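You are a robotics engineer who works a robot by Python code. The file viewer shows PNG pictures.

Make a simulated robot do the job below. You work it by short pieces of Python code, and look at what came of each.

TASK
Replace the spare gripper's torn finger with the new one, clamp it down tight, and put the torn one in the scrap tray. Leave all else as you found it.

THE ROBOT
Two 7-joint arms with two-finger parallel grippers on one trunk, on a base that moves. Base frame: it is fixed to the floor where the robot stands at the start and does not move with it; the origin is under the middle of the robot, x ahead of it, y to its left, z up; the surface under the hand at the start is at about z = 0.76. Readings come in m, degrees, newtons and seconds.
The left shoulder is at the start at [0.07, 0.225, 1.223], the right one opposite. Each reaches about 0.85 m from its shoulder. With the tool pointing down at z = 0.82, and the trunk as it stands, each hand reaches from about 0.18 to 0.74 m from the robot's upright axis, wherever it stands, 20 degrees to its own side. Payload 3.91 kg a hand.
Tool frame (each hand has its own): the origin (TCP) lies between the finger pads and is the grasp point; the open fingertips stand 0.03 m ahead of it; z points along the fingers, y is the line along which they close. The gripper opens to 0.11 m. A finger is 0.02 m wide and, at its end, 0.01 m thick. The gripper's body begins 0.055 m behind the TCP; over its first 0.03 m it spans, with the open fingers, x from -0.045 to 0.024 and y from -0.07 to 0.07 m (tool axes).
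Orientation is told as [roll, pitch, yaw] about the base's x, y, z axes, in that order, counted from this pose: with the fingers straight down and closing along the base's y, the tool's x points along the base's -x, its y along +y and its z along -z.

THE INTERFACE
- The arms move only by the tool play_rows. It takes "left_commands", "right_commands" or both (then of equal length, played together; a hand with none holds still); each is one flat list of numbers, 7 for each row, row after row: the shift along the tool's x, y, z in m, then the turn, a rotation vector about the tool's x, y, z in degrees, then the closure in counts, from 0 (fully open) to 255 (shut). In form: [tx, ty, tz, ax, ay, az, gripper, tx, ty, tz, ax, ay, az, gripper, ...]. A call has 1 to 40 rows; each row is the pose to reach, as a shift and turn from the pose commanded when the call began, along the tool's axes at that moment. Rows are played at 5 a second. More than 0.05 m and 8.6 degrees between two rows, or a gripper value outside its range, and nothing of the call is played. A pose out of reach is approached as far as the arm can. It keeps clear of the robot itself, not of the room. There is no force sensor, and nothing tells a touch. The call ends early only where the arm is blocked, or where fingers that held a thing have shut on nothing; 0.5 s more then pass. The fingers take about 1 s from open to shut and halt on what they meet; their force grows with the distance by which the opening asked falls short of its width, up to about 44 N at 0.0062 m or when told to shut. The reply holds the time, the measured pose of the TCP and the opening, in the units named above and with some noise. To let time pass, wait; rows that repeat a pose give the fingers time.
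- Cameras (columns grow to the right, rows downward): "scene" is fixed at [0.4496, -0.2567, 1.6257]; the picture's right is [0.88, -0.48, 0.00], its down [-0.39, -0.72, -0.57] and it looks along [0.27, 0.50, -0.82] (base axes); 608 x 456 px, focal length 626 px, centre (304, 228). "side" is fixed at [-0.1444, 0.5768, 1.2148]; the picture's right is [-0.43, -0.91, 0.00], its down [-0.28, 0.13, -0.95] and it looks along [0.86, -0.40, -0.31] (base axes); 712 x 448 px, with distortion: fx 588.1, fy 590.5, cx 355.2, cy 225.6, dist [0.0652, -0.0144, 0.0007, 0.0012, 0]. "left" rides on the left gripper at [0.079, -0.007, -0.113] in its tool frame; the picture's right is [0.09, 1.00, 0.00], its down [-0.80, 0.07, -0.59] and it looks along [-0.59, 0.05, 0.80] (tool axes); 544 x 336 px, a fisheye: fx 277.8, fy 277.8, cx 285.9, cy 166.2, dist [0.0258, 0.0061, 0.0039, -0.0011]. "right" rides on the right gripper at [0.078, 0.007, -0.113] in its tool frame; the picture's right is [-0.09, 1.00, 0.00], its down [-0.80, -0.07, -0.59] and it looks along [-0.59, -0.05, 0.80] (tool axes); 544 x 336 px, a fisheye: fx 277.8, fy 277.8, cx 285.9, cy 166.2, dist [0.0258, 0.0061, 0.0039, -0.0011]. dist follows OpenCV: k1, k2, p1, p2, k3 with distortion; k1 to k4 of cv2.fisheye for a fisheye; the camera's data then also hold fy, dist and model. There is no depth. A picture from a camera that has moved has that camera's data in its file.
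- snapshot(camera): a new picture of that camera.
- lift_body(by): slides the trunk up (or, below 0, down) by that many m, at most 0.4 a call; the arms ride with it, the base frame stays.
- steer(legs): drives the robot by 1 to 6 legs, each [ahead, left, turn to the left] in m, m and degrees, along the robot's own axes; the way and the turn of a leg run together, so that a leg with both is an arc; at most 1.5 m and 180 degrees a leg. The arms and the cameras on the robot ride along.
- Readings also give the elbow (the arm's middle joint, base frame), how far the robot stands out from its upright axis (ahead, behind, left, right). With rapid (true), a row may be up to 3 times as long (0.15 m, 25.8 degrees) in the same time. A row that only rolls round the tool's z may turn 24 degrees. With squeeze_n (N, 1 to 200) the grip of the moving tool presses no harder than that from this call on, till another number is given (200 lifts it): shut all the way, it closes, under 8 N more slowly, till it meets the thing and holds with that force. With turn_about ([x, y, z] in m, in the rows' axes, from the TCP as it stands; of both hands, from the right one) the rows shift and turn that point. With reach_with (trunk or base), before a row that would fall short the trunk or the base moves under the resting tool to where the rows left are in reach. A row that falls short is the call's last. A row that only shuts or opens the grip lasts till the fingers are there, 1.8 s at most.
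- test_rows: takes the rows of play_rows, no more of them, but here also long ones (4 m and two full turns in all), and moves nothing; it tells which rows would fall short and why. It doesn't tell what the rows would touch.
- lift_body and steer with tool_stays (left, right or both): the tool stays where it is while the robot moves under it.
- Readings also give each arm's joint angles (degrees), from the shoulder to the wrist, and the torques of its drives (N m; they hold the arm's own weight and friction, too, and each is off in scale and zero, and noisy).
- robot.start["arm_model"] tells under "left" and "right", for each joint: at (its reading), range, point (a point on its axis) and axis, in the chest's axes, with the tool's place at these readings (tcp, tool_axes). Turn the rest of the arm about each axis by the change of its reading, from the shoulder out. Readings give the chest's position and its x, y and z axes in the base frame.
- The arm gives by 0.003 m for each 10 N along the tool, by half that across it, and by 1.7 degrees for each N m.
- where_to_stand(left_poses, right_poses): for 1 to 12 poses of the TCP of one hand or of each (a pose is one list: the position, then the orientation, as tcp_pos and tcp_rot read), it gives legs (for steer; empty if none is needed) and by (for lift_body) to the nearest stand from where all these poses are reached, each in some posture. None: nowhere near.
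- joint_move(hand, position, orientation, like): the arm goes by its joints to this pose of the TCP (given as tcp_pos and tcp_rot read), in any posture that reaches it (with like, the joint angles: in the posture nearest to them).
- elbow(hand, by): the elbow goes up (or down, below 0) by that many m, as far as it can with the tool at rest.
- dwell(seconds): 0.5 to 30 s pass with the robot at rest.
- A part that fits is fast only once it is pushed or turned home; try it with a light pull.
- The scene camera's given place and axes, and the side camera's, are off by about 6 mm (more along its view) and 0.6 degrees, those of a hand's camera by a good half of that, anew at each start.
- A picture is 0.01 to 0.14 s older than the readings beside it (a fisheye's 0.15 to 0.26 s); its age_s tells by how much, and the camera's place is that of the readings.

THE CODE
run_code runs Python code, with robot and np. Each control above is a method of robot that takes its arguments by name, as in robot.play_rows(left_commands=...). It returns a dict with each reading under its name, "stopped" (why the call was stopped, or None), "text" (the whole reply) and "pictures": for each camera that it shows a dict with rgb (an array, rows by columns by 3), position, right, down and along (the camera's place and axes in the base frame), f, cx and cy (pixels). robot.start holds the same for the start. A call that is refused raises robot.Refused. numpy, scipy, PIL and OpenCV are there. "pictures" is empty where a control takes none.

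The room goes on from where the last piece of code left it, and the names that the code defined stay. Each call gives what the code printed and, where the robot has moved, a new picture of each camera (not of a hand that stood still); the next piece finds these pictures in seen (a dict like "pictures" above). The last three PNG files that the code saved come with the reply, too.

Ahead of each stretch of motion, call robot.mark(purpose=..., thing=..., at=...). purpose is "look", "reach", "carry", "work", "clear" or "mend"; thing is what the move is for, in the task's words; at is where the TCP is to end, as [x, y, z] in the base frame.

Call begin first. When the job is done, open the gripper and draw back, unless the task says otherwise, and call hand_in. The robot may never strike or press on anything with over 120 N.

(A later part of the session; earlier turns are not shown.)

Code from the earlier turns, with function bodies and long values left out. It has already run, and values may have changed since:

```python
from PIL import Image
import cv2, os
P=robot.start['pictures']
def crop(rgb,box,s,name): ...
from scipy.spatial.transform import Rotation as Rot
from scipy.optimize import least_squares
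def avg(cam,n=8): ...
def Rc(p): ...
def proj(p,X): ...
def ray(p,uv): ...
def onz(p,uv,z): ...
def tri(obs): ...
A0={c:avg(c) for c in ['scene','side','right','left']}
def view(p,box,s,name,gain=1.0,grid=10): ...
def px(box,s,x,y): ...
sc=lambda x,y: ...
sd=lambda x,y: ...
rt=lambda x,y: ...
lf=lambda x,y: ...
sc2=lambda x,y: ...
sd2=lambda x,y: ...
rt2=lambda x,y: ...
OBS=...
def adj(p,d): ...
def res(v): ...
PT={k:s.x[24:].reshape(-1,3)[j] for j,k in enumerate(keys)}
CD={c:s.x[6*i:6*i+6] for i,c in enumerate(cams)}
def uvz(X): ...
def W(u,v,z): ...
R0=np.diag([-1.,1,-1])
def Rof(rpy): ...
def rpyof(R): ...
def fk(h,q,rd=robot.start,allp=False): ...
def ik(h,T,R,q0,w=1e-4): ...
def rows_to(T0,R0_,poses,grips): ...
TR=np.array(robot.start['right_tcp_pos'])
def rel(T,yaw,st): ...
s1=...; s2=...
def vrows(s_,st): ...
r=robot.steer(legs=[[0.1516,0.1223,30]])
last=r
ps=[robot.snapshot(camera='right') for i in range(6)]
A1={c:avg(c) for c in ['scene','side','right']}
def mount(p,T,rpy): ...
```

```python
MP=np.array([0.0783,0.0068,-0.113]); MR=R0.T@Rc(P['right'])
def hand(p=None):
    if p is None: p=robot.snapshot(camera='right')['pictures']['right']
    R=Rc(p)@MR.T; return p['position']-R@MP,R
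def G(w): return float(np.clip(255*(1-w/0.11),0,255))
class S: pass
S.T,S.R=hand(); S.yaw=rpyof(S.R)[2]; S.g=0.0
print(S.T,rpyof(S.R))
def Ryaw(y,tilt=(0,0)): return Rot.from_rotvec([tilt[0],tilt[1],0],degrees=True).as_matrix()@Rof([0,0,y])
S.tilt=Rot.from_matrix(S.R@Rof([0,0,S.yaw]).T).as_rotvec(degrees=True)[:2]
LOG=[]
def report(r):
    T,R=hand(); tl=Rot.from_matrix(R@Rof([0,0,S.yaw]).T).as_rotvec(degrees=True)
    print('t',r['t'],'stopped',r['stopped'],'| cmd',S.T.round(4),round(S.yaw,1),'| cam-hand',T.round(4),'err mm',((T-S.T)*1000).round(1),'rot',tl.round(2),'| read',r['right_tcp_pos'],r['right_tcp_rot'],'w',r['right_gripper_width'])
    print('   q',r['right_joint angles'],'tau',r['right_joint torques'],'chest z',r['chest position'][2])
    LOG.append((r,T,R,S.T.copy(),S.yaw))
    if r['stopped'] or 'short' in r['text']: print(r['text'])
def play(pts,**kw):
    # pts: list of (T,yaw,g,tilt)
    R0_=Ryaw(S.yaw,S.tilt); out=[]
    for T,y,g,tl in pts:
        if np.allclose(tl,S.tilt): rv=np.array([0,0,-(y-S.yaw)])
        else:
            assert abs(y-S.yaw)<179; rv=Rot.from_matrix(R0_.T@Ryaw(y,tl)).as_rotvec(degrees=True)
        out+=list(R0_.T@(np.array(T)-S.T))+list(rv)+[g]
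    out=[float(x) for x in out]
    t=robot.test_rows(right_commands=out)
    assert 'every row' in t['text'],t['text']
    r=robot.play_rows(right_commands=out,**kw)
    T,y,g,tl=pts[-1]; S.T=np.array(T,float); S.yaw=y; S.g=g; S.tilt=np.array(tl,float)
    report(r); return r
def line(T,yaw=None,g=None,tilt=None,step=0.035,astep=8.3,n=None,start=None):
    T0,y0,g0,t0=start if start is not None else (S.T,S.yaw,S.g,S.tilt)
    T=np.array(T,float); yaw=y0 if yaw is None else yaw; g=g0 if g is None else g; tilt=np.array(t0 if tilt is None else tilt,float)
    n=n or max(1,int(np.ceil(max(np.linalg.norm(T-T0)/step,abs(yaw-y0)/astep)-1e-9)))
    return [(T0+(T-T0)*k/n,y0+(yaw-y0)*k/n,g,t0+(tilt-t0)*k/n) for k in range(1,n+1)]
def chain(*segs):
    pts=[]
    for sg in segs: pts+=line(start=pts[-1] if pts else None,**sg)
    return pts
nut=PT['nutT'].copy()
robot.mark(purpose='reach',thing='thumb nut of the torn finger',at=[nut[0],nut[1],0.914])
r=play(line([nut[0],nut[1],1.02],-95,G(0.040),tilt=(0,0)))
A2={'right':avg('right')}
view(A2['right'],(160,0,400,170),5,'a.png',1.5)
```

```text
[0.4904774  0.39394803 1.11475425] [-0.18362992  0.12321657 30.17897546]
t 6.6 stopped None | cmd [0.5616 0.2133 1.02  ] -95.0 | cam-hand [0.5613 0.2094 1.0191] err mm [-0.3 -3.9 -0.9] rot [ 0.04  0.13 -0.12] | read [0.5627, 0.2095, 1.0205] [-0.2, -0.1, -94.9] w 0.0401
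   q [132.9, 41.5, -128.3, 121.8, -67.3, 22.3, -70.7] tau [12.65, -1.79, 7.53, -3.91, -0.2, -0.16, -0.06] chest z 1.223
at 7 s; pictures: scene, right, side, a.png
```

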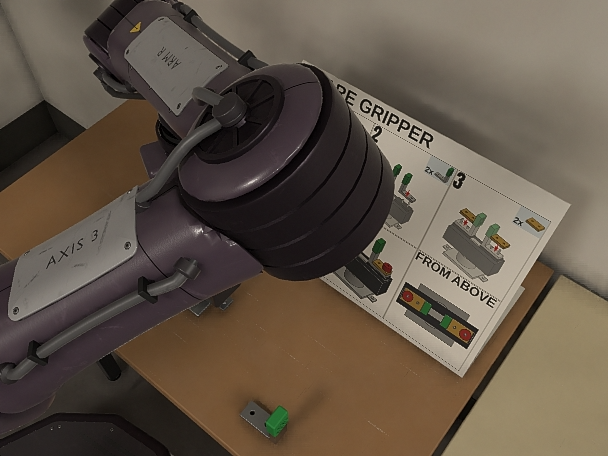

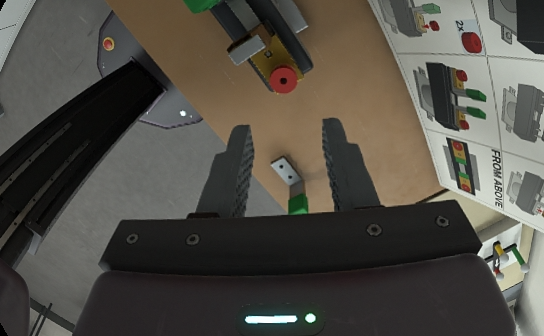

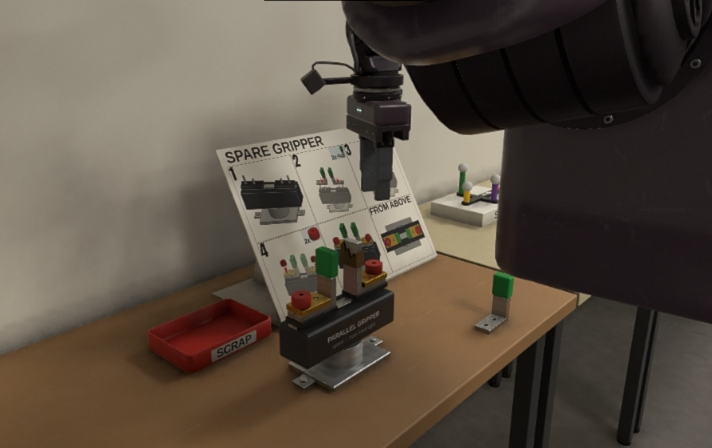

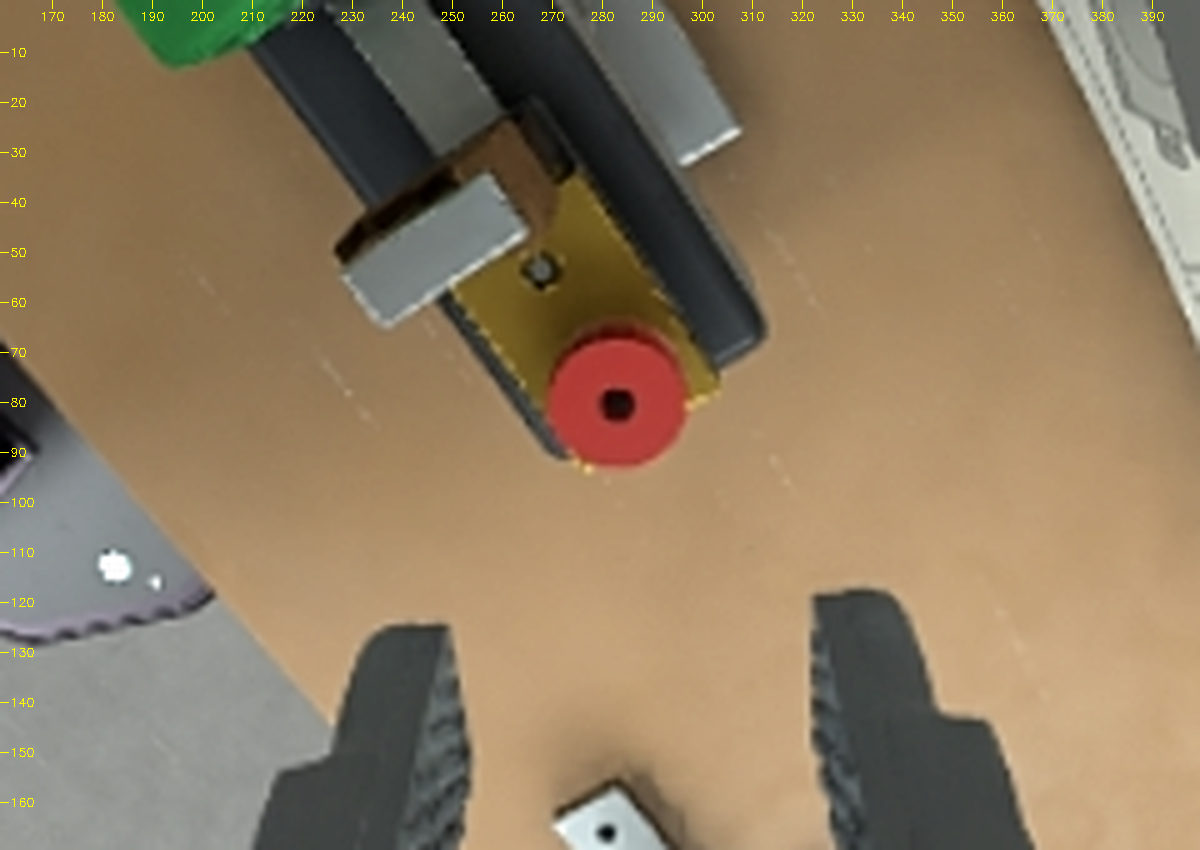

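```python
S.T=S.T+np.array([-0.0003,-0.0035,-0.0009])   # the true aim, as the reading shows
r=play(line([nut[0],nut[1]-0.002,0.975],-247))
A3={'right':avg('right')}
view(A3['right'],(160,20,400,220),5,'a.png',1.5)
```

```text
t 10.8 stopped None | cmd [0.5616 0.2113 0.975 ] -247.0 | cam-hand [0.5641 0.2125 0.9768] err mm [2.5 1.2 1.8] rot [-0.25 -0.13 -0.36] | read [0.5648, 0.2112, 0.9777] [0.0, 0.2, 112.7] w 0.0401
   q [117.2, 44.6, -118.4, 119.5, -73.3, 12.1, 79.4] tau [13.18, -0.83, 8.17, -2.57, -0.3, -0.09, -0.09] chest z 1.2231
at 11 s; pictures: scene, right, side, a.png
```

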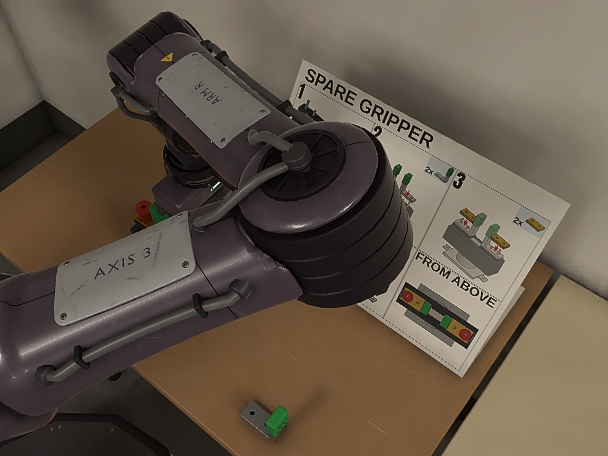

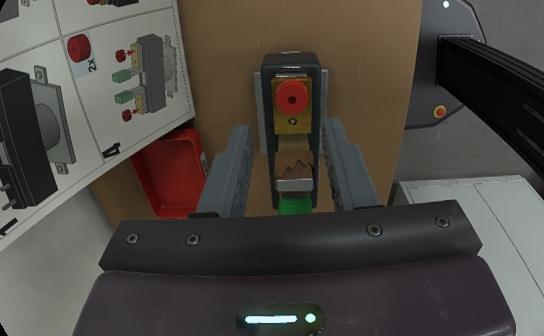

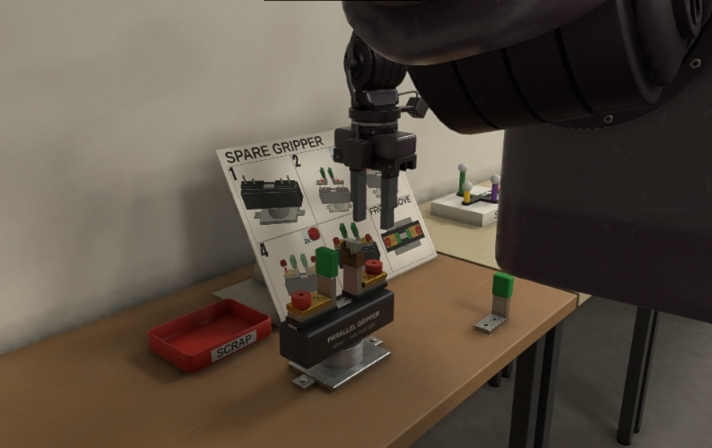

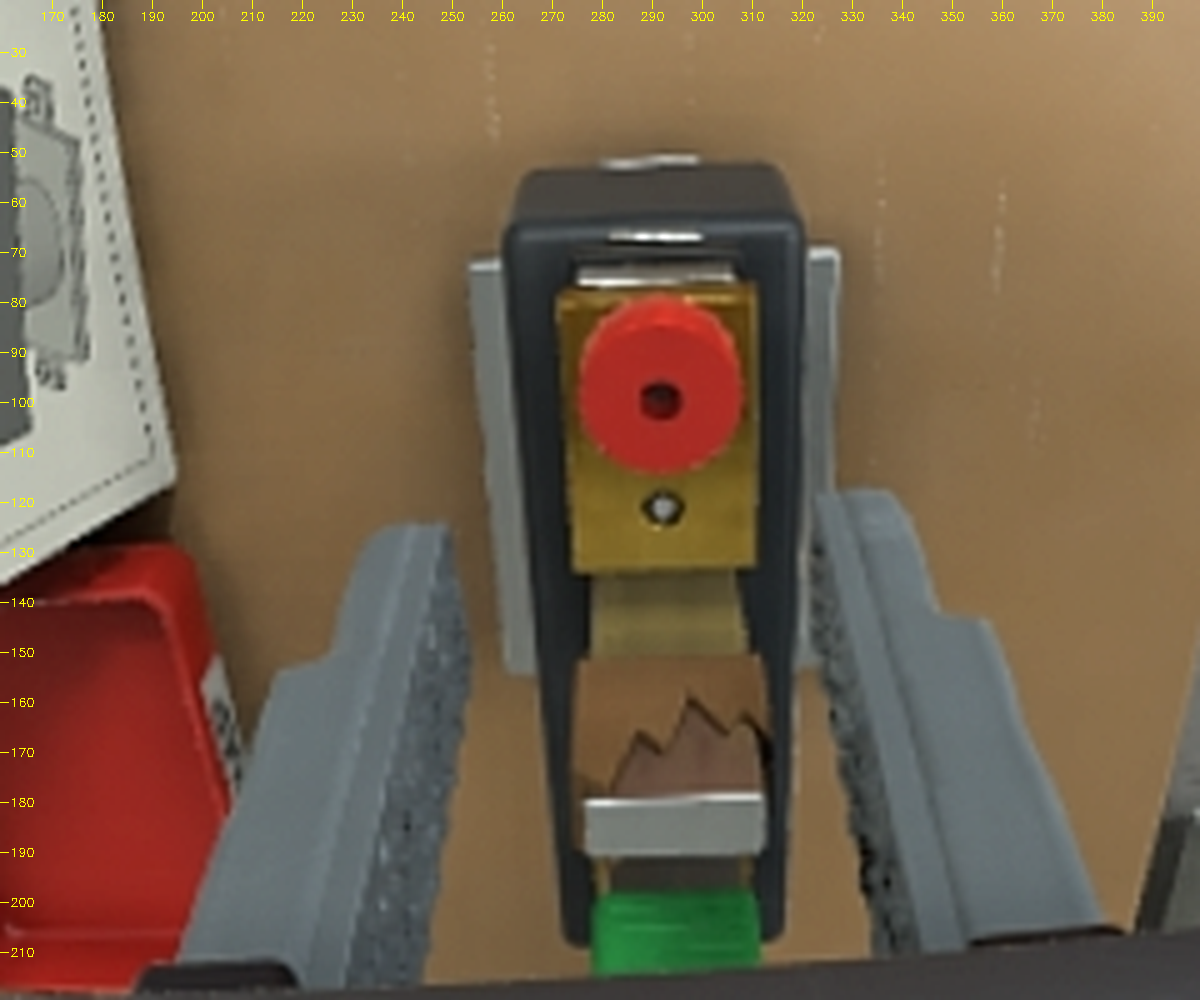

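```python
VIEWS={'scene':A0['scene'],'side':A0['side'],'left':A0['left'],'right':A0['right'],'r1':A1['right'],'r2':A2['right'],'r3':A3['right']}
def add(vw,box,s,d):
    for k,(x,y) in d.items(): OBS.setdefault(k,{})[vw]=px(box,s,x,y)
add('r1',(125,0),8,dict(nutT=(126,431),nutG=(988,397),pinG=(838,376),tornTop=(267,488),greenTop=(600,472),baseT=(431,82),baseG=(1006,55)))
add('scene',(120,185),8,dict(nutG=(187,174),baseG=(202,717),greenTop=(320,148)))
add('r2',(160,0),5,dict(nutT=(617,405),pinT=(540,271),tornTop=(435,252),baseF=(741,131),newOut=(607,832)))
add('r3',(160,20),5,dict(nutT=(660,400),pinT=(662,508),tornTop=(675,825),baseF=(470,265),baseT=(838,252)))
def adjm(p,m):
    # mount error m in camera axes
    R=Rc(p); q=dict(p); q['position']=p['position']+R@m[:3]
    q['right'],q['down'],q['along']=(R@Rot.from_rotvec(m[3:]).as_matrix()).T; return q
def BA(sp=0.0005,sr=0.05,verbose=True):
    global PT,CD,MOUNT,CV
    vs=list(VIEWS); keys=[k for k in OBS if len(OBS[k])>1]; nv=len(vs)
    X0=np.array([tri([(VIEWS[c],uv) for c,uv in OBS[k].items()])[0] for k in keys])
    def camsof(v): return {c:adj(adjm(VIEWS[c],v[:6]) if c[0]=='r' else VIEWS[c],v[6+6*i:12+6*i]) for i,c in enumerate(vs)}
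    idx={c:[j for j,k in enumerate(keys) if c in OBS[k]] for c in vs}
    uvs={c:np.array([OBS[keys[j]][c] for j in idx[c]]) for c in vs}
    def res(v):
        r=list(v[:3]/0.0025)+list(v[3:6]/np.radians(0.3)); C=camsof(v)
        for i,c in enumerate(vs):
            a,b=((sp,sr) if c[0]=='r' else (0.0025,0.25) if c=='left' else (0.004,0.4))
            r+=list(v[6+6*i:9+6*i]/a)+list(v[9+6*i:12+6*i]/np.radians(b))
        X=v[6+6*nv:].reshape(-1,3)
        for c in vs:
            if idx[c]: r+=list(((proj(C[c],X[idx[c]])-uvs[c])/0.3).ravel())
        return np.array(r)
    s=least_squares(res,np.r_[np.zeros(6+6*nv),X0.ravel()],x_scale=0.001)
    MOUNT=s.x[:6]; CV=camsof(s.x); PT={k:s.x[6+6*nv:].reshape(-1,3)[j] for j,k in enumerate(keys)}
    cov=np.linalg.inv(s.jac.T@s.jac); sd_=np.sqrt(np.diag(cov))
    print('cost',round(s.cost,1),'n',len(s.fun)-len(s.x),'mount mm',(MOUNT[:3]*1000).round(1),'deg',np.degrees(MOUNT[3:]).round(2),(sd_[:3]*1000).round(1))
    if verbose:
        for i,c in enumerate(vs): print(c,(s.x[6+6*i:9+6*i]*1000).round(1),np.degrees(s.x[9+6*i:12+6*i]).round(2))
        for j,k in enumerate(keys): print(k,PT[k].round(4),uvz(PT[k]),(sd_[6+6*nv+3*j:9+6*nv+3*j]*1000).round(1))
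BA(0.00005,0.005); BA(0.001,0.1)
```

```text
cost 162.5 n 72 mount mm [ 3.9 -3.3 -5.6] deg [-0.03 -0.62 -0.37] [0.3 1.  1.4]
scene [ 0.5 -4.4  7.4] [0.14 0.05 0.35]
side [-8.5  3.5 -8.3] [-0.47  0.08 -0.1 ]
left [-3.4  0.9 -2.1] [-0.15  0.24 -0.06]
right [ 0. -0. -0.] [-0. -0. -0.]
r1 [ 0.1 -0.   0. ] [-0. -0.  0.]
r2 [ 0.   0.1 -0. ] [ 0. -0.  0.]
r3 [-0.1 -0.   0. ] [-0.  0.  0.]
nutT [0.5588 0.2113 0.8901] [-0.0727 -0.0034  0.8901] [0.2 0.2 1.7]
nutG [0.5018 0.3462 0.8885] [ 0.0737 -0.003   0.8885] [0.3 0.3 1.7]
pinT [0.5492 0.2355 0.876 ] [-0.0467 -0.0027  0.876 ] [0.2 0.2 1.7]
pinG [0.512  0.3218 0.8752] [ 0.0473 -0.0032  0.8752] [0.4 0.3 1.7]
tornTop [0.5412 0.2551 0.9356] [-0.0255 -0.0024  0.9356] [0.1 0.2 1.7]
greenTop [0.5202 0.3024 0.9358] [ 0.0261 -0.0033  0.9358] [0.3 0.3 1.7]
baseT [0.5133 0.207  0.7667] [-0.0589 -0.0469  0.7667] [0.3 0.3 1.8]
baseG [0.4664 0.3156 0.7646] [ 0.0594 -0.0477  0.7646] [0.4 0.3 1.8]
newOut [0.5208 0.0292 0.7694] [-0.2256 -0.1094  0.7694] [0.3 0.3 1.9]
newIn [0.5326 0.005  0.7687] [-0.2524 -0.1081  0.7687] [0.7 0.5 2. ]
newTop [ 0.541  -0.0138  0.8385] [-0.273  -0.1077  0.8385] [0.5 0.4 2. ]
newC1 [0.5044 0.0356 0.7684] [-0.2132 -0.1221  0.7684] [0.4 0.4 1.9]
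newC2 [0.528  0.0467 0.7684] [-0.2122 -0.096   0.7684] [0.4 0.4 2. ]
baseF [0.5954 0.2393 0.7654] [-0.0613  0.0412  0.7654] [0.3 0.3 2.2]
cost 46.4 n 72 mount mm [ 0.1 -1.6 -2.5] deg [ 0.4  -0.05 -0.02] [0.7 1.2 1.5]
scene [ 1.  -3.3  4.7] [0.22 0.18 0.18]
side [-3.8  0.2 -3.1] [-0.02  0.34 -0.16]
left [-1.6  0.2 -1.7] [-0.07  0.31 -0.22]
right [ 0.6 -0.1 -1.2] [ 0.05  0.04 -0.1 ]
r1 [ 1.3 -1.5  0.7] [-0.05 -0.05 -0.03]
r2 [0.5 2.  0.4] [-0.03 -0.04 -0.03]
r3 [-2.  -0.2  0.3] [-0.03 -0.04  0.16]
nutT [0.5584 0.2119 0.8905] [-0.0721 -0.0035  0.8905] [0.6 0.6 2.1]
nutG [0.5027 0.3453 0.8901] [ 0.0725 -0.0027  0.8901] [0.7 0.7 2.1]
pinT [0.5488 0.2361 0.8758] [-0.046  -0.0028  0.8758] [0.6 0.7 2.2]
pinG [0.5128 0.3212 0.8762] [ 0.0464 -0.0027  0.8762] [0.7 0.7 2.1]
tornTop [0.5411 0.2552 0.9363] [-0.0255 -0.0025  0.9363] [0.6 0.6 1.9]
greenTop [0.5212 0.3014 0.9369] [ 0.0249 -0.0028  0.9369] [0.7 0.7 2. ]
baseT [0.5126 0.2074 0.7679] [-0.0583 -0.0474  0.7679] [0.7 0.7 2.4]
baseG [0.4666 0.3158 0.7665] [ 0.0595 -0.0474  0.7665] [0.8 0.8 2.3]
newOut [0.5208 0.0309 0.768 ] [-0.224  -0.1088  0.768 ] [0.9 0.9 2.5]
newIn [0.5314 0.007  0.7682] [-0.2502 -0.1084  0.7682] [1.1 1.  2.6]
newTop [ 0.5402 -0.0124  0.8375] [-0.2714 -0.1079  0.8375] [0.9 0.9 2.4]
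newC1 [0.5037 0.0372 0.768 ] [-0.2114 -0.1221  0.768 ] [0.9 0.9 2.5]
newC2 [0.5273 0.0483 0.7679] [-0.2105 -0.0961  0.7679] [0.9 0.9 2.5]
baseF [0.5948 0.2401 0.7619] [-0.0603  0.041   0.7619] [0.8 0.8 3.1]
at 11 s; pictures: none, as the robot has not moved
```

```python
def cmdview(p,T,yaw):
    R=Ryaw(yaw); q=dict(p); q['position']=np.array(T)+R@MP; q['right'],q['down'],q['along']=(R@MR).T; q['T']=np.array(T); q['yaw']=yaw; return q
VIEWS['r2']=cmdview(A2['right'],[0.5613,0.2098,1.0191],-95)
VIEWS['r3']=cmdview(A3['right'],S.T,-247)
TV=dict(A3['right']); TV['position']=MP; TV['right'],TV['down'],TV['along']=MR.T
for w in (0.04,0.11):
    pts=[[x,sy*w/2,0.03] for sy in(-1,1) for x in (0.01,-0.01)]
    print(w,proj(TV,pts).round(1).tolist(),proj(adjm(TV,MOUNT),pts).round(1).tolist())
a=view(A2['right'],(225,110,265,170),10,'t.png',2.2); b=view(A2['right'],(310,110,350,170),10,'t.png',2.2)
c=view(A0['right'],(170,110,210,170),10,'t.png',2.2); d=view(A1['right'],(370,110,410,170),10,'t.png',2.2)
os.remove('t.png')
Image.fromarray(np.hstack([a,b,c,d])).save('a.png')
A3['side']=avg('side')
view(A3['side'],(335,190,410,295),10,'b.png',1.5)
R=Ryaw(S.yaw)
print(proj(CV['side'],[S.T+R@np.array([x,y,0.03]) for y in (-0.03,-0.02,0.02,0.03) for x in (-0.01,0.01)]).round(1))
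```

```text
0.04 [[249.6, 116.5], [254.6, 145.8], [319.5, 111.0], [320.3, 141.0]] [[250.2, 122.0], [255.1, 150.7], [319.1, 116.6], [319.8, 146.0]]
0.11 [[192.5, 122.5], [200.6, 150.3], [379.1, 108.0], [376.3, 137.5]] [[193.9, 127.7], [201.8, 155.0], [377.9, 113.5], [375.1, 142.5]]
[[353.2 223. ]
 [362.3 219.9]
 [358.4 224.5]
 [367.4 221.3]
 [379.9 230.6]
 [388.8 227.2]
 [385.5 232.1]
 [394.4 228.7]]
at 11 s; pictures: a.png, b.png
```

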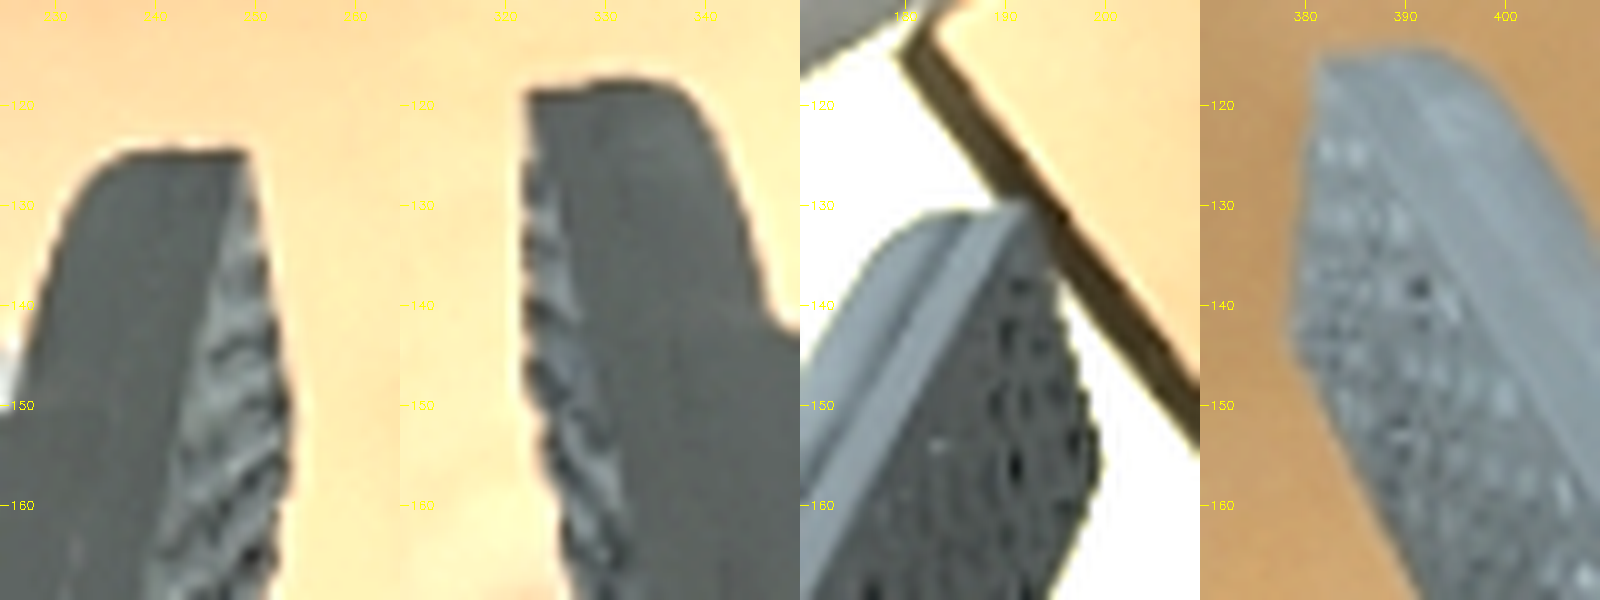

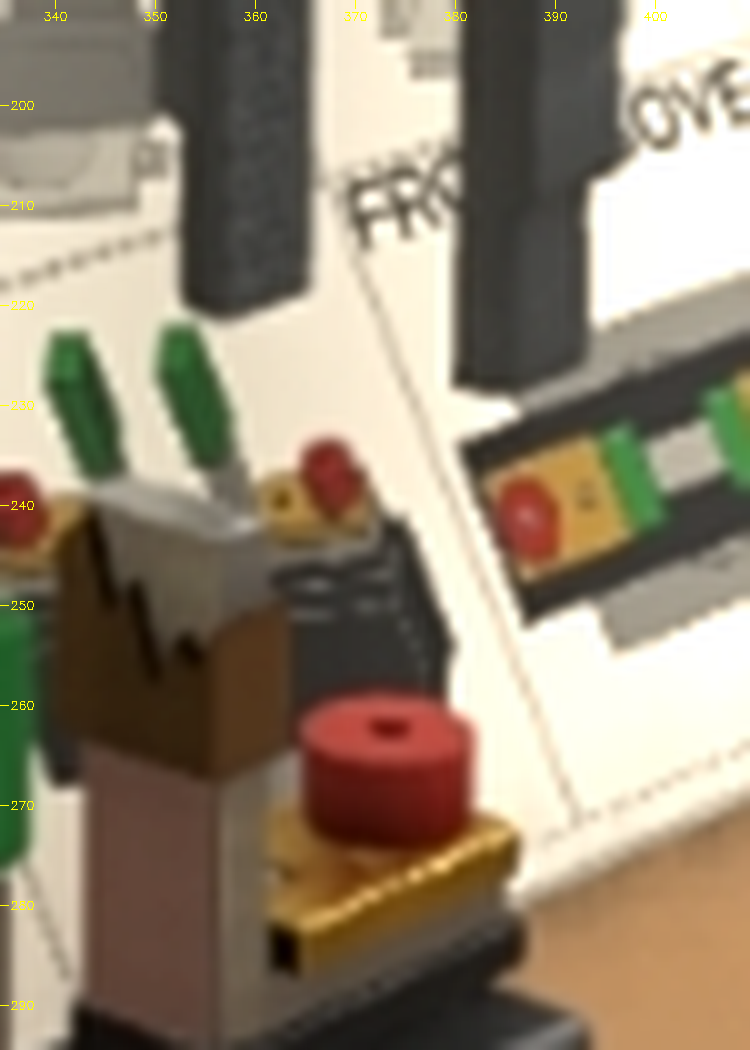

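```python
TIPS=[(0.04,-1,1,(248.9,124.3),.4),(0.04,-1,-1,(253.6,152),1),(0.04,1,1,(321.6,118.4),.4),(0.04,1,-1,(321.7,147),1),(0.11,-1,1,(192.3,129),.6),(0.11,-1,-1,(199.5,156),1),(0.11,1,1,(380.8,115),.4),(0.11,1,-1,(378.3,143.5),1)]
STIPS=[('r3',0.04,-1,-1,(356.8,221.6)),('r3',0.04,-1,1,(365.3,218.6)),('r3',0.04,1,-1,(379.7,227.9))]
def BA(sp=0.0004,sr=0.08,verbose=True):
    global PT,CD,MOUNT,CV,TIP
    vs=list(VIEWS); keys=[k for k in OBS if len(OBS[k])>1]; nv=len(vs)
    X0=np.array([tri([(VIEWS[c],uv) for c,uv in OBS[k].items()])[0] for k in keys])
    def camsof(v): return {c:adj(adjm(VIEWS[c],v[:6]) if c[0]=='r' else VIEWS[c],v[6+6*i:12+6*i]) for i,c in enumerate(vs)}
    idx={c:[j for j,k in enumerate(keys) if c in OBS[k]] for c in vs}
    uvs={c:np.array([OBS[keys[j]][c] for j in idx[c]]) for c in vs}
    def res(v):
        r=list(v[:3]/0.0025)+list(v[3:6]/np.radians(0.3)); C=camsof(v)
        for i,c in enumerate(vs):
            a,b=((0.0015,0.15) if c in('right','r1') else (sp,sr) if c[0]=='r' else (0.0025,0.25) if c=='left' else (0.004,0.4))
            r+=list(v[6+6*i:9+6*i]/a)+list(v[9+6*i:12+6*i]/np.radians(b))
        X=v[6+6*nv:-3].reshape(-1,3); tp=v[-3:]; r+=list(tp/0.0006)
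        tip=lambda w,sy,sx: np.array([sx*(0.01+tp[0]),sy*(w/2+tp[1]),0.03+tp[2]])
        tv=adjm(TV,v[:6])
        for w,sy,sx,uv,sg in TIPS: r+=list((proj(tv,tip(w,sy,sx))[0]-uv)/sg)
        for vw,w,sy,sx,uv in STIPS: r+=list((proj(C['side'],VIEWS[vw]['T']+Ryaw(VIEWS[vw]['yaw'])@tip(w,sy,sx))[0]-uv)/0.5)
        for c in vs:
            if idx[c]: r+=list(((proj(C[c],X[idx[c]])-uvs[c])/0.3).ravel())
        return np.array(r)
    s=least_squares(res,np.r_[np.zeros(6+6*nv),X0.ravel(),0,0,0],x_scale=0.001)
    MOUNT=s.x[:6]; CV=camsof(s.x); PT={k:s.x[6+6*nv:-3].reshape(-1,3)[j] for j,k in enumerate(keys)}; TIP=s.x[-3:]
    cov=np.linalg.inv(s.jac.T@s.jac); sd_=np.sqrt(np.diag(cov))
    print('cost',round(s.cost,1),'n',len(s.fun)-len(s.x),'mount mm',(MOUNT[:3]*1000).round(1),'deg',np.degrees(MOUNT[3:]).round(2),(sd_[:3]*1000).round(1),'tip',(TIP*1000).round(1))
    if verbose:
        for i,c in enumerate(vs): print(c,(s.x[6+6*i:9+6*i]*1000).round(1),np.degrees(s.x[9+6*i:12+6*i]).round(2))
        for j,k in enumerate(keys): print(k,PT[k].round(4),uvz(PT[k]),(sd_[6+6*nv+3*j:9+6*nv+3*j]*1000).round(1))
BA()
d=PT['nutG']-PT['nutT']; print(np.linalg.norm(d),np.degrees(np.arctan2(d[1],d[0])))
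```

```text
cost 48.1 n 94 mount mm [ 0.1 -2.2 -1.3] deg [ 0.54 -0.16 -0.02] [0.3 0.5 0.8] tip [-0.3  1.  -0.3]
scene [ 0.6 -4.3  2.8] [0.17 0.24 0.13]
side [-4.  -0.6 -4.8] [ 0.06  0.44 -0.22]
left [-2.3 -0.6 -3.9] [-0.02  0.36 -0.27]
right [ 0.4 -0.6 -2.4] [ 0.06  0.08 -0.12]
r1 [ 1.  -2.4 -0.5] [ 0.06 -0.02 -0.05]
r2 [ 0.2  0.3 -0.1] [ 0.01  0.01 -0.05]
r3 [-0.4 -0.2  0.1] [-0.06 -0.02  0.11]
nutT [0.5577 0.2107 0.8872] [-0.0729 -0.0046  0.8872] [0.4 0.3 0.8]
nutG [0.5021 0.3442 0.8869] [ 0.0717 -0.0036  0.8869] [0.5 0.5 0.9]
pinT [0.5481 0.235  0.8725] [-0.0468 -0.0039  0.8725] [0.4 0.4 0.9]
pinG [0.5122 0.3201 0.8729] [ 0.0456 -0.0037  0.8729] [0.5 0.5 0.9]
tornTop [0.5404 0.2539 0.9331] [-0.0263 -0.0036  0.9331] [0.4 0.4 0.7]
greenTop [0.5206 0.3002 0.9336] [ 0.024  -0.0037  0.9336] [0.5 0.4 0.8]
baseT [0.5118 0.2062 0.7644] [-0.0591 -0.0486  0.7644] [0.5 0.5 1. ]
baseG [0.4657 0.3147 0.7631] [ 0.0588 -0.0486  0.7631] [0.6 0.6 1.1]
newOut [0.5199 0.0295 0.7642] [-0.2249 -0.1102  0.7642] [0.6 0.7 1.2]
newIn [0.5304 0.0056 0.7644] [-0.251  -0.1098  0.7644] [0.9 0.8 1.4]
newTop [ 0.5393 -0.0137  0.8337] [-0.2723 -0.1092  0.8337] [0.7 0.7 1.1]
newC1 [0.5027 0.036  0.7642] [-0.2122 -0.1235  0.7642] [0.7 0.7 1.2]
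newC2 [0.5263 0.047  0.7641] [-0.2113 -0.0975  0.7641] [0.7 0.7 1.2]
baseF [0.5941 0.2394 0.7586] [-0.0607  0.0401  0.7586] [0.5 0.5 2. ]
0.14464592022634007 112.62088416696474
at 11 s; pictures: none, as the robot has not moved
```

```python
nut=PT['nutT'].copy()
robot.mark(purpose='reach',thing='thumb nut of the torn finger',at=[nut[0],nut[1],0.906])
r=play(chain(dict(T=[nut[0],nut[1],0.962],yaw=-280,g=G(0.036)),dict(T=[nut[0],nut[1],0.906],yaw=-330)))
A4={'right':avg('right'),'side':avg('side')}
VIEWS['r4']=cmdview(A4['right'],S.T,S.yaw)
def cur(p): return adjm(cmdview(p,S.T,S.yaw),MOUNT)
print(proj(cur(A4['right']),[PT['nutT'],PT['pinT'],PT['nutG']]))
view(A4['right'],(190,60,390,220),6,'a.png',1.5)
view(A4['side'],(335,215,410,300),10,'b.png',1.5)
```

```text
t 13.4 stopped None | cmd [0.5577 0.2107 0.906 ] -330.0 | cam-hand [0.5574 0.2118 0.9046] err mm [-0.3  1.1 -1.4] rot [-0.12  0.04 -0.33] | read [0.5591, 0.2115, 0.9065] [-0.2, -0.1, 29.8] w 0.0363
   q [102.9, 44.9, -115.8, 116.5, -71.0, 0.6, 160.1] tau [13.31, -0.96, 8.34, -1.38, -0.25, -0.16, -0.02] chest z 1.2233
[[286.38524602 145.37934866]
 [329.40869061 135.03950889]
 [495.7331666  156.47785457]]
at 13 s; pictures: scene, right, side, a.png, b.png
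```

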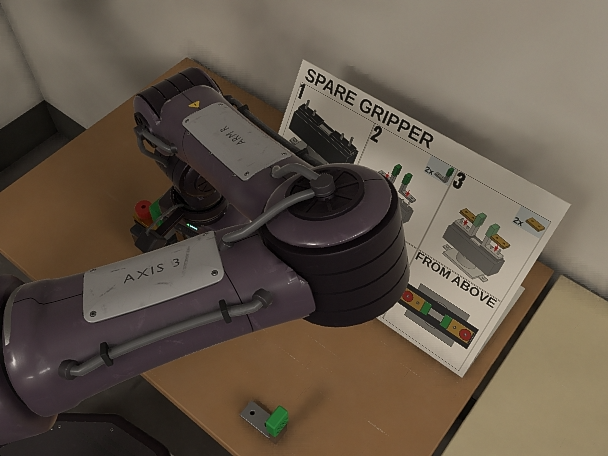

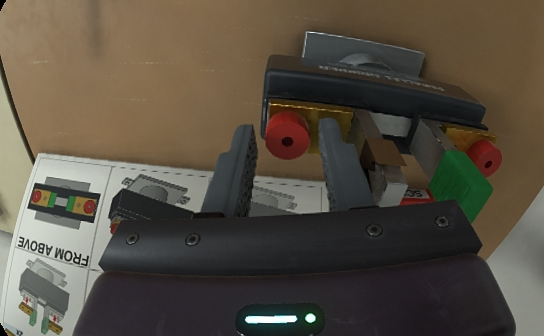

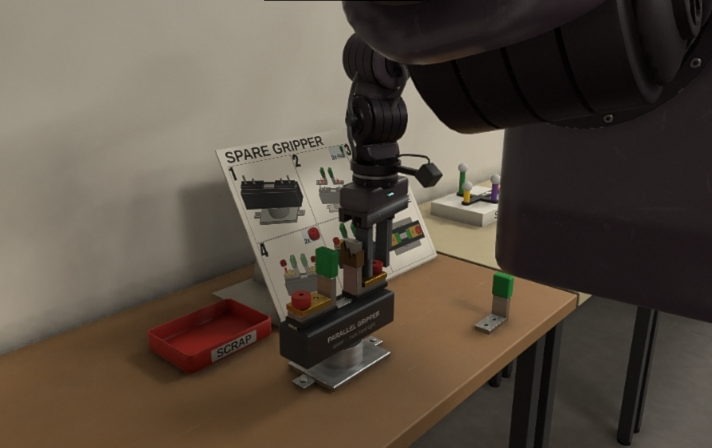

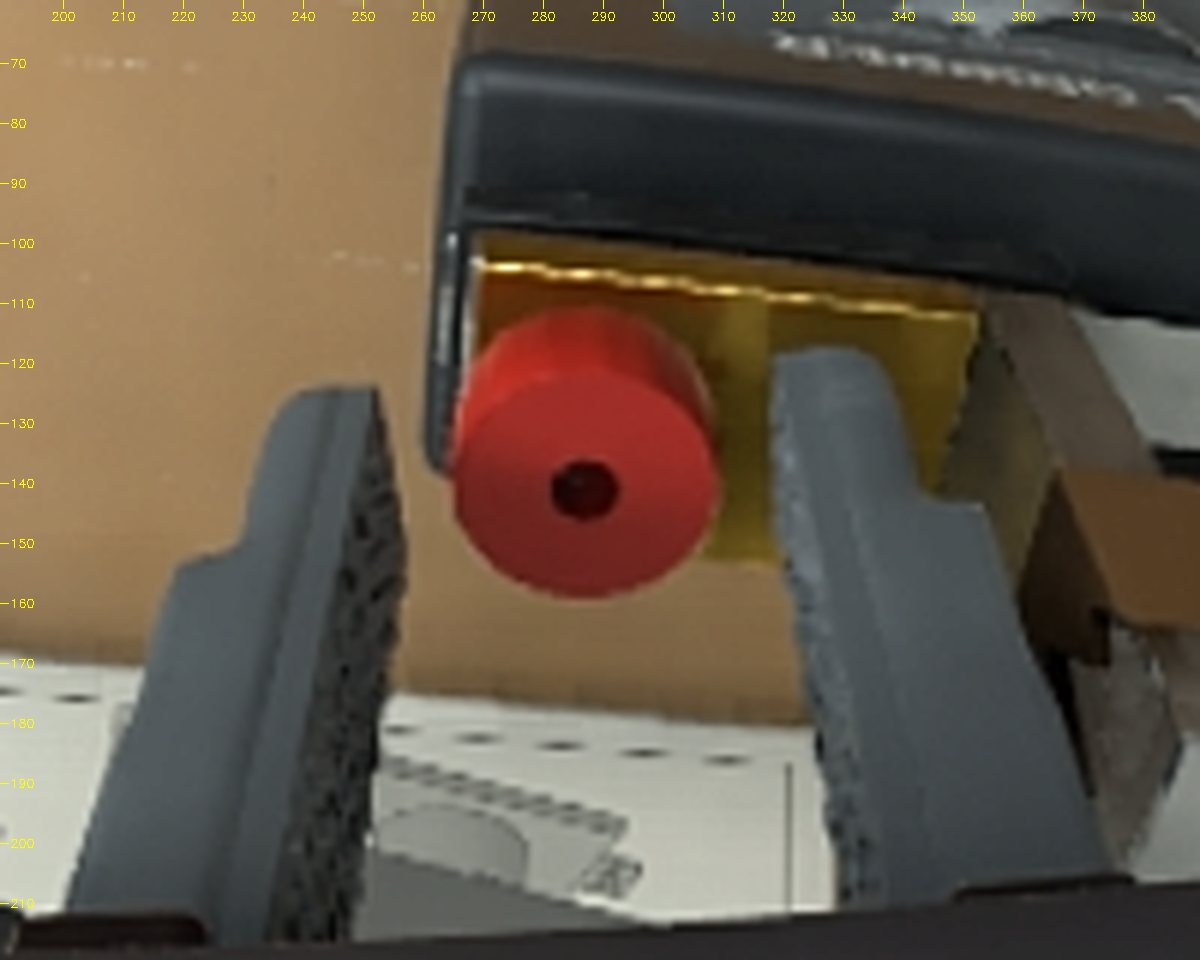

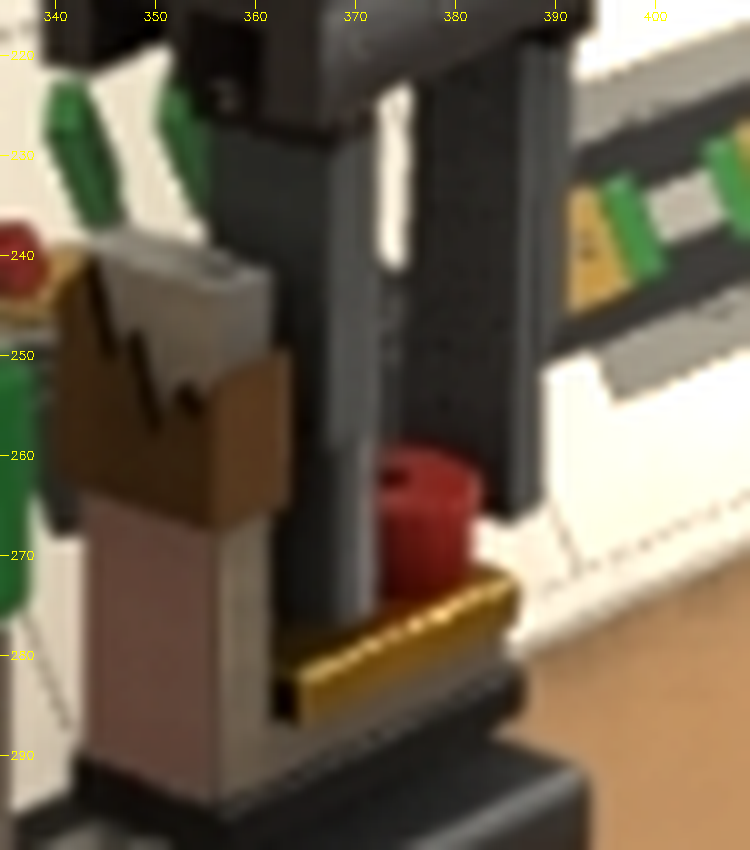

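```python
view(A4['right'],(290,20,520,200),5,'a.png',1.5)
```

```text
at 13 s; pictures: a.png
```

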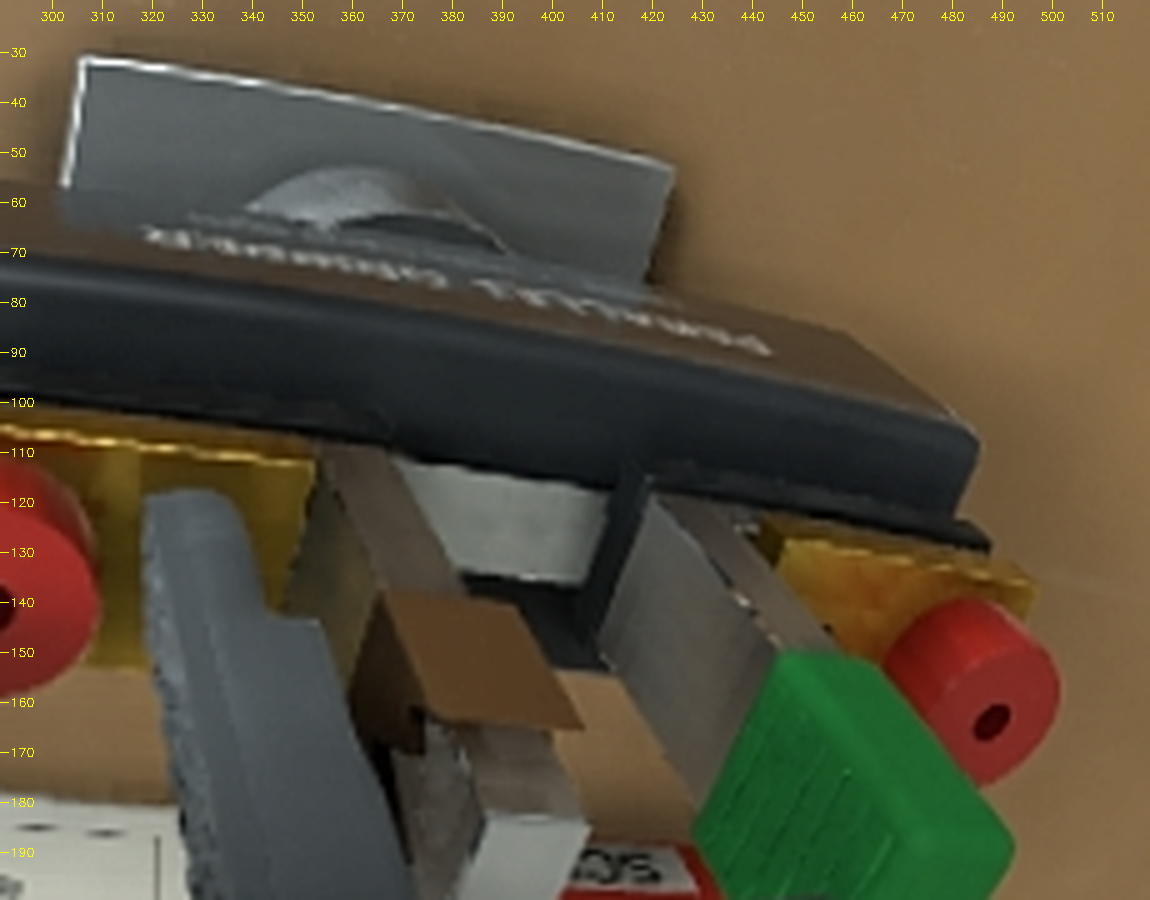

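```python
n=avg('right',4); print(n['age_s'],A4['right']['age_s'],n['position'],A4['right']['position'])
print(hand(n)[0],rpyof(hand(n)[1]))
a=view(n,(250,20,520,200),4,'a.png',1.5)
print(np.abs(n['rgb'].astype(float)-A4['right']['rgb']).mean())
print(proj(cur(n),[PT[k] for k in ('baseT','baseG','nutT','nutG','tornTop')]))
```

```text
0.249 0.249 [0.4861 0.1792 1.0177] [0.4861 0.1792 1.0177]
[0.55742265 0.21180592 0.90458031] [-0.08723522  0.0953685  29.66856504]
0.615921889589169
[[303.91250483  31.94928459]
 [424.79936478  45.59433779]
 [286.38524602 145.37934866]
 [495.7331666  156.47785457]
 [390.07494007 205.33553551]]
at 13 s; pictures: a.png
```

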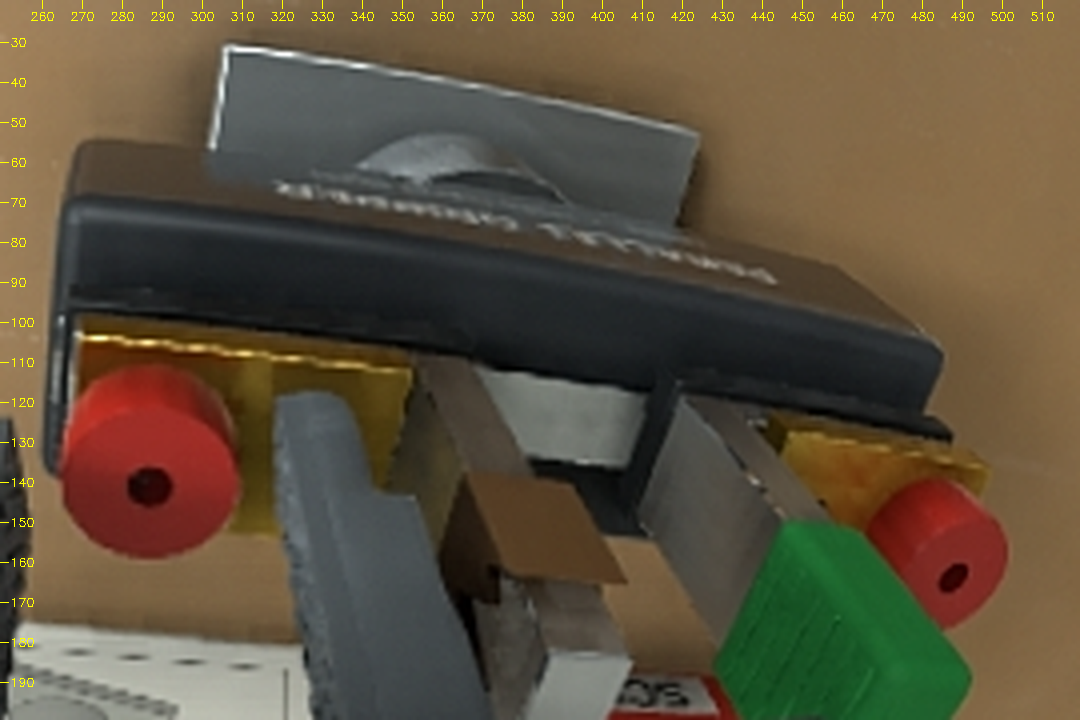

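```python
o={'baseT':px((290,20),5,82,58),'baseG':px((290,20),5,673,168),'nutG':px((290,20),5,992,722),'nutT':px((190,60),6,585,490)}
def fitpose(p,o,T0,y0):
    f=lambda v: np.concatenate([proj(adjm(cmdview(p,T0+v[:3]/1000,y0+v[3]),MOUNT),PT[k])[0]-uv for k,uv in o.items()])
    s=least_squares(f,np.zeros(4)); return s.x.round(2),s.fun.round(1)
print(fitpose(n,o,S.T,S.yaw))
del VIEWS['r4']
```

```text
(array([0.75, 0.44, 3.33, 3.78]), array([ 0.9,  0.6, -0.1, -0.2,  0.2, -0. , -0.6, -0.2]))
at 13 s; pictures: none, as the robot has not moved
```

```python
robot.mark(purpose='work',thing='thumb nut: unscrew',at=list(map(float,S.T)))
r=play(line(S.T,g=255,n=1))
B0={'right':avg('right',4),'side':avg('side',4)}
ys=[-324,-312]+list(np.linspace(-292,-20,14))+[-9,-6]
r=play([(S.T,y,255,S.tilt) for y in ys])
B1={'right':avg('right',4),'side':avg('side',4)}
def pair(ps,box,s,name,gain=1.5):
    a=np.hstack([view(p,box,s,name,gain) for p in ps]); Image.fromarray(a).save(name)
pair([B0['right'],B1['right']],(230,85,350,195),6,'a.png')
pair([B0['side'],B1['side']],(340,215,405,300),10,'b.png')
```

```text
t 14.1 stopped None | cmd [0.5577 0.2107 0.906 ] -330.0 | cam-hand [0.5582 0.2119 0.9072] err mm [0.5 1.3 1.2] rot [-0.24 -0.06  0.21] | read [0.5598, 0.2121, 0.9082] [-0.3, 0.1, 30.2] w 0.0247
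   q [103.0, 44.7, -115.8, 116.4, -71.2, 0.8, 159.7] tau [13.71, -0.57, 8.5, -0.97, 0.03, -0.11, -0.02] chest z 1.2233
t 18.0 stopped None | cmd [0.5577 0.2107 0.906 ] -6 | cam-hand [0.559  0.2122 0.9083] err mm [1.2 1.5 2.3] rot [-0.02  0.14 -0.04] | read [0.5597, 0.2121, 0.9087] [-0.1, 0.1, -6.0] w 0.0243
   q [113.2, 40.4, -128.4, 117.6, -62.0, 5.4, -161.2] tau [13.41, -1.39, 7.51, -1.88, 0.11, -0.04, -0.11] chest z 1.2228
at 18 s; pictures: scene, right, side, a.png, b.png
```

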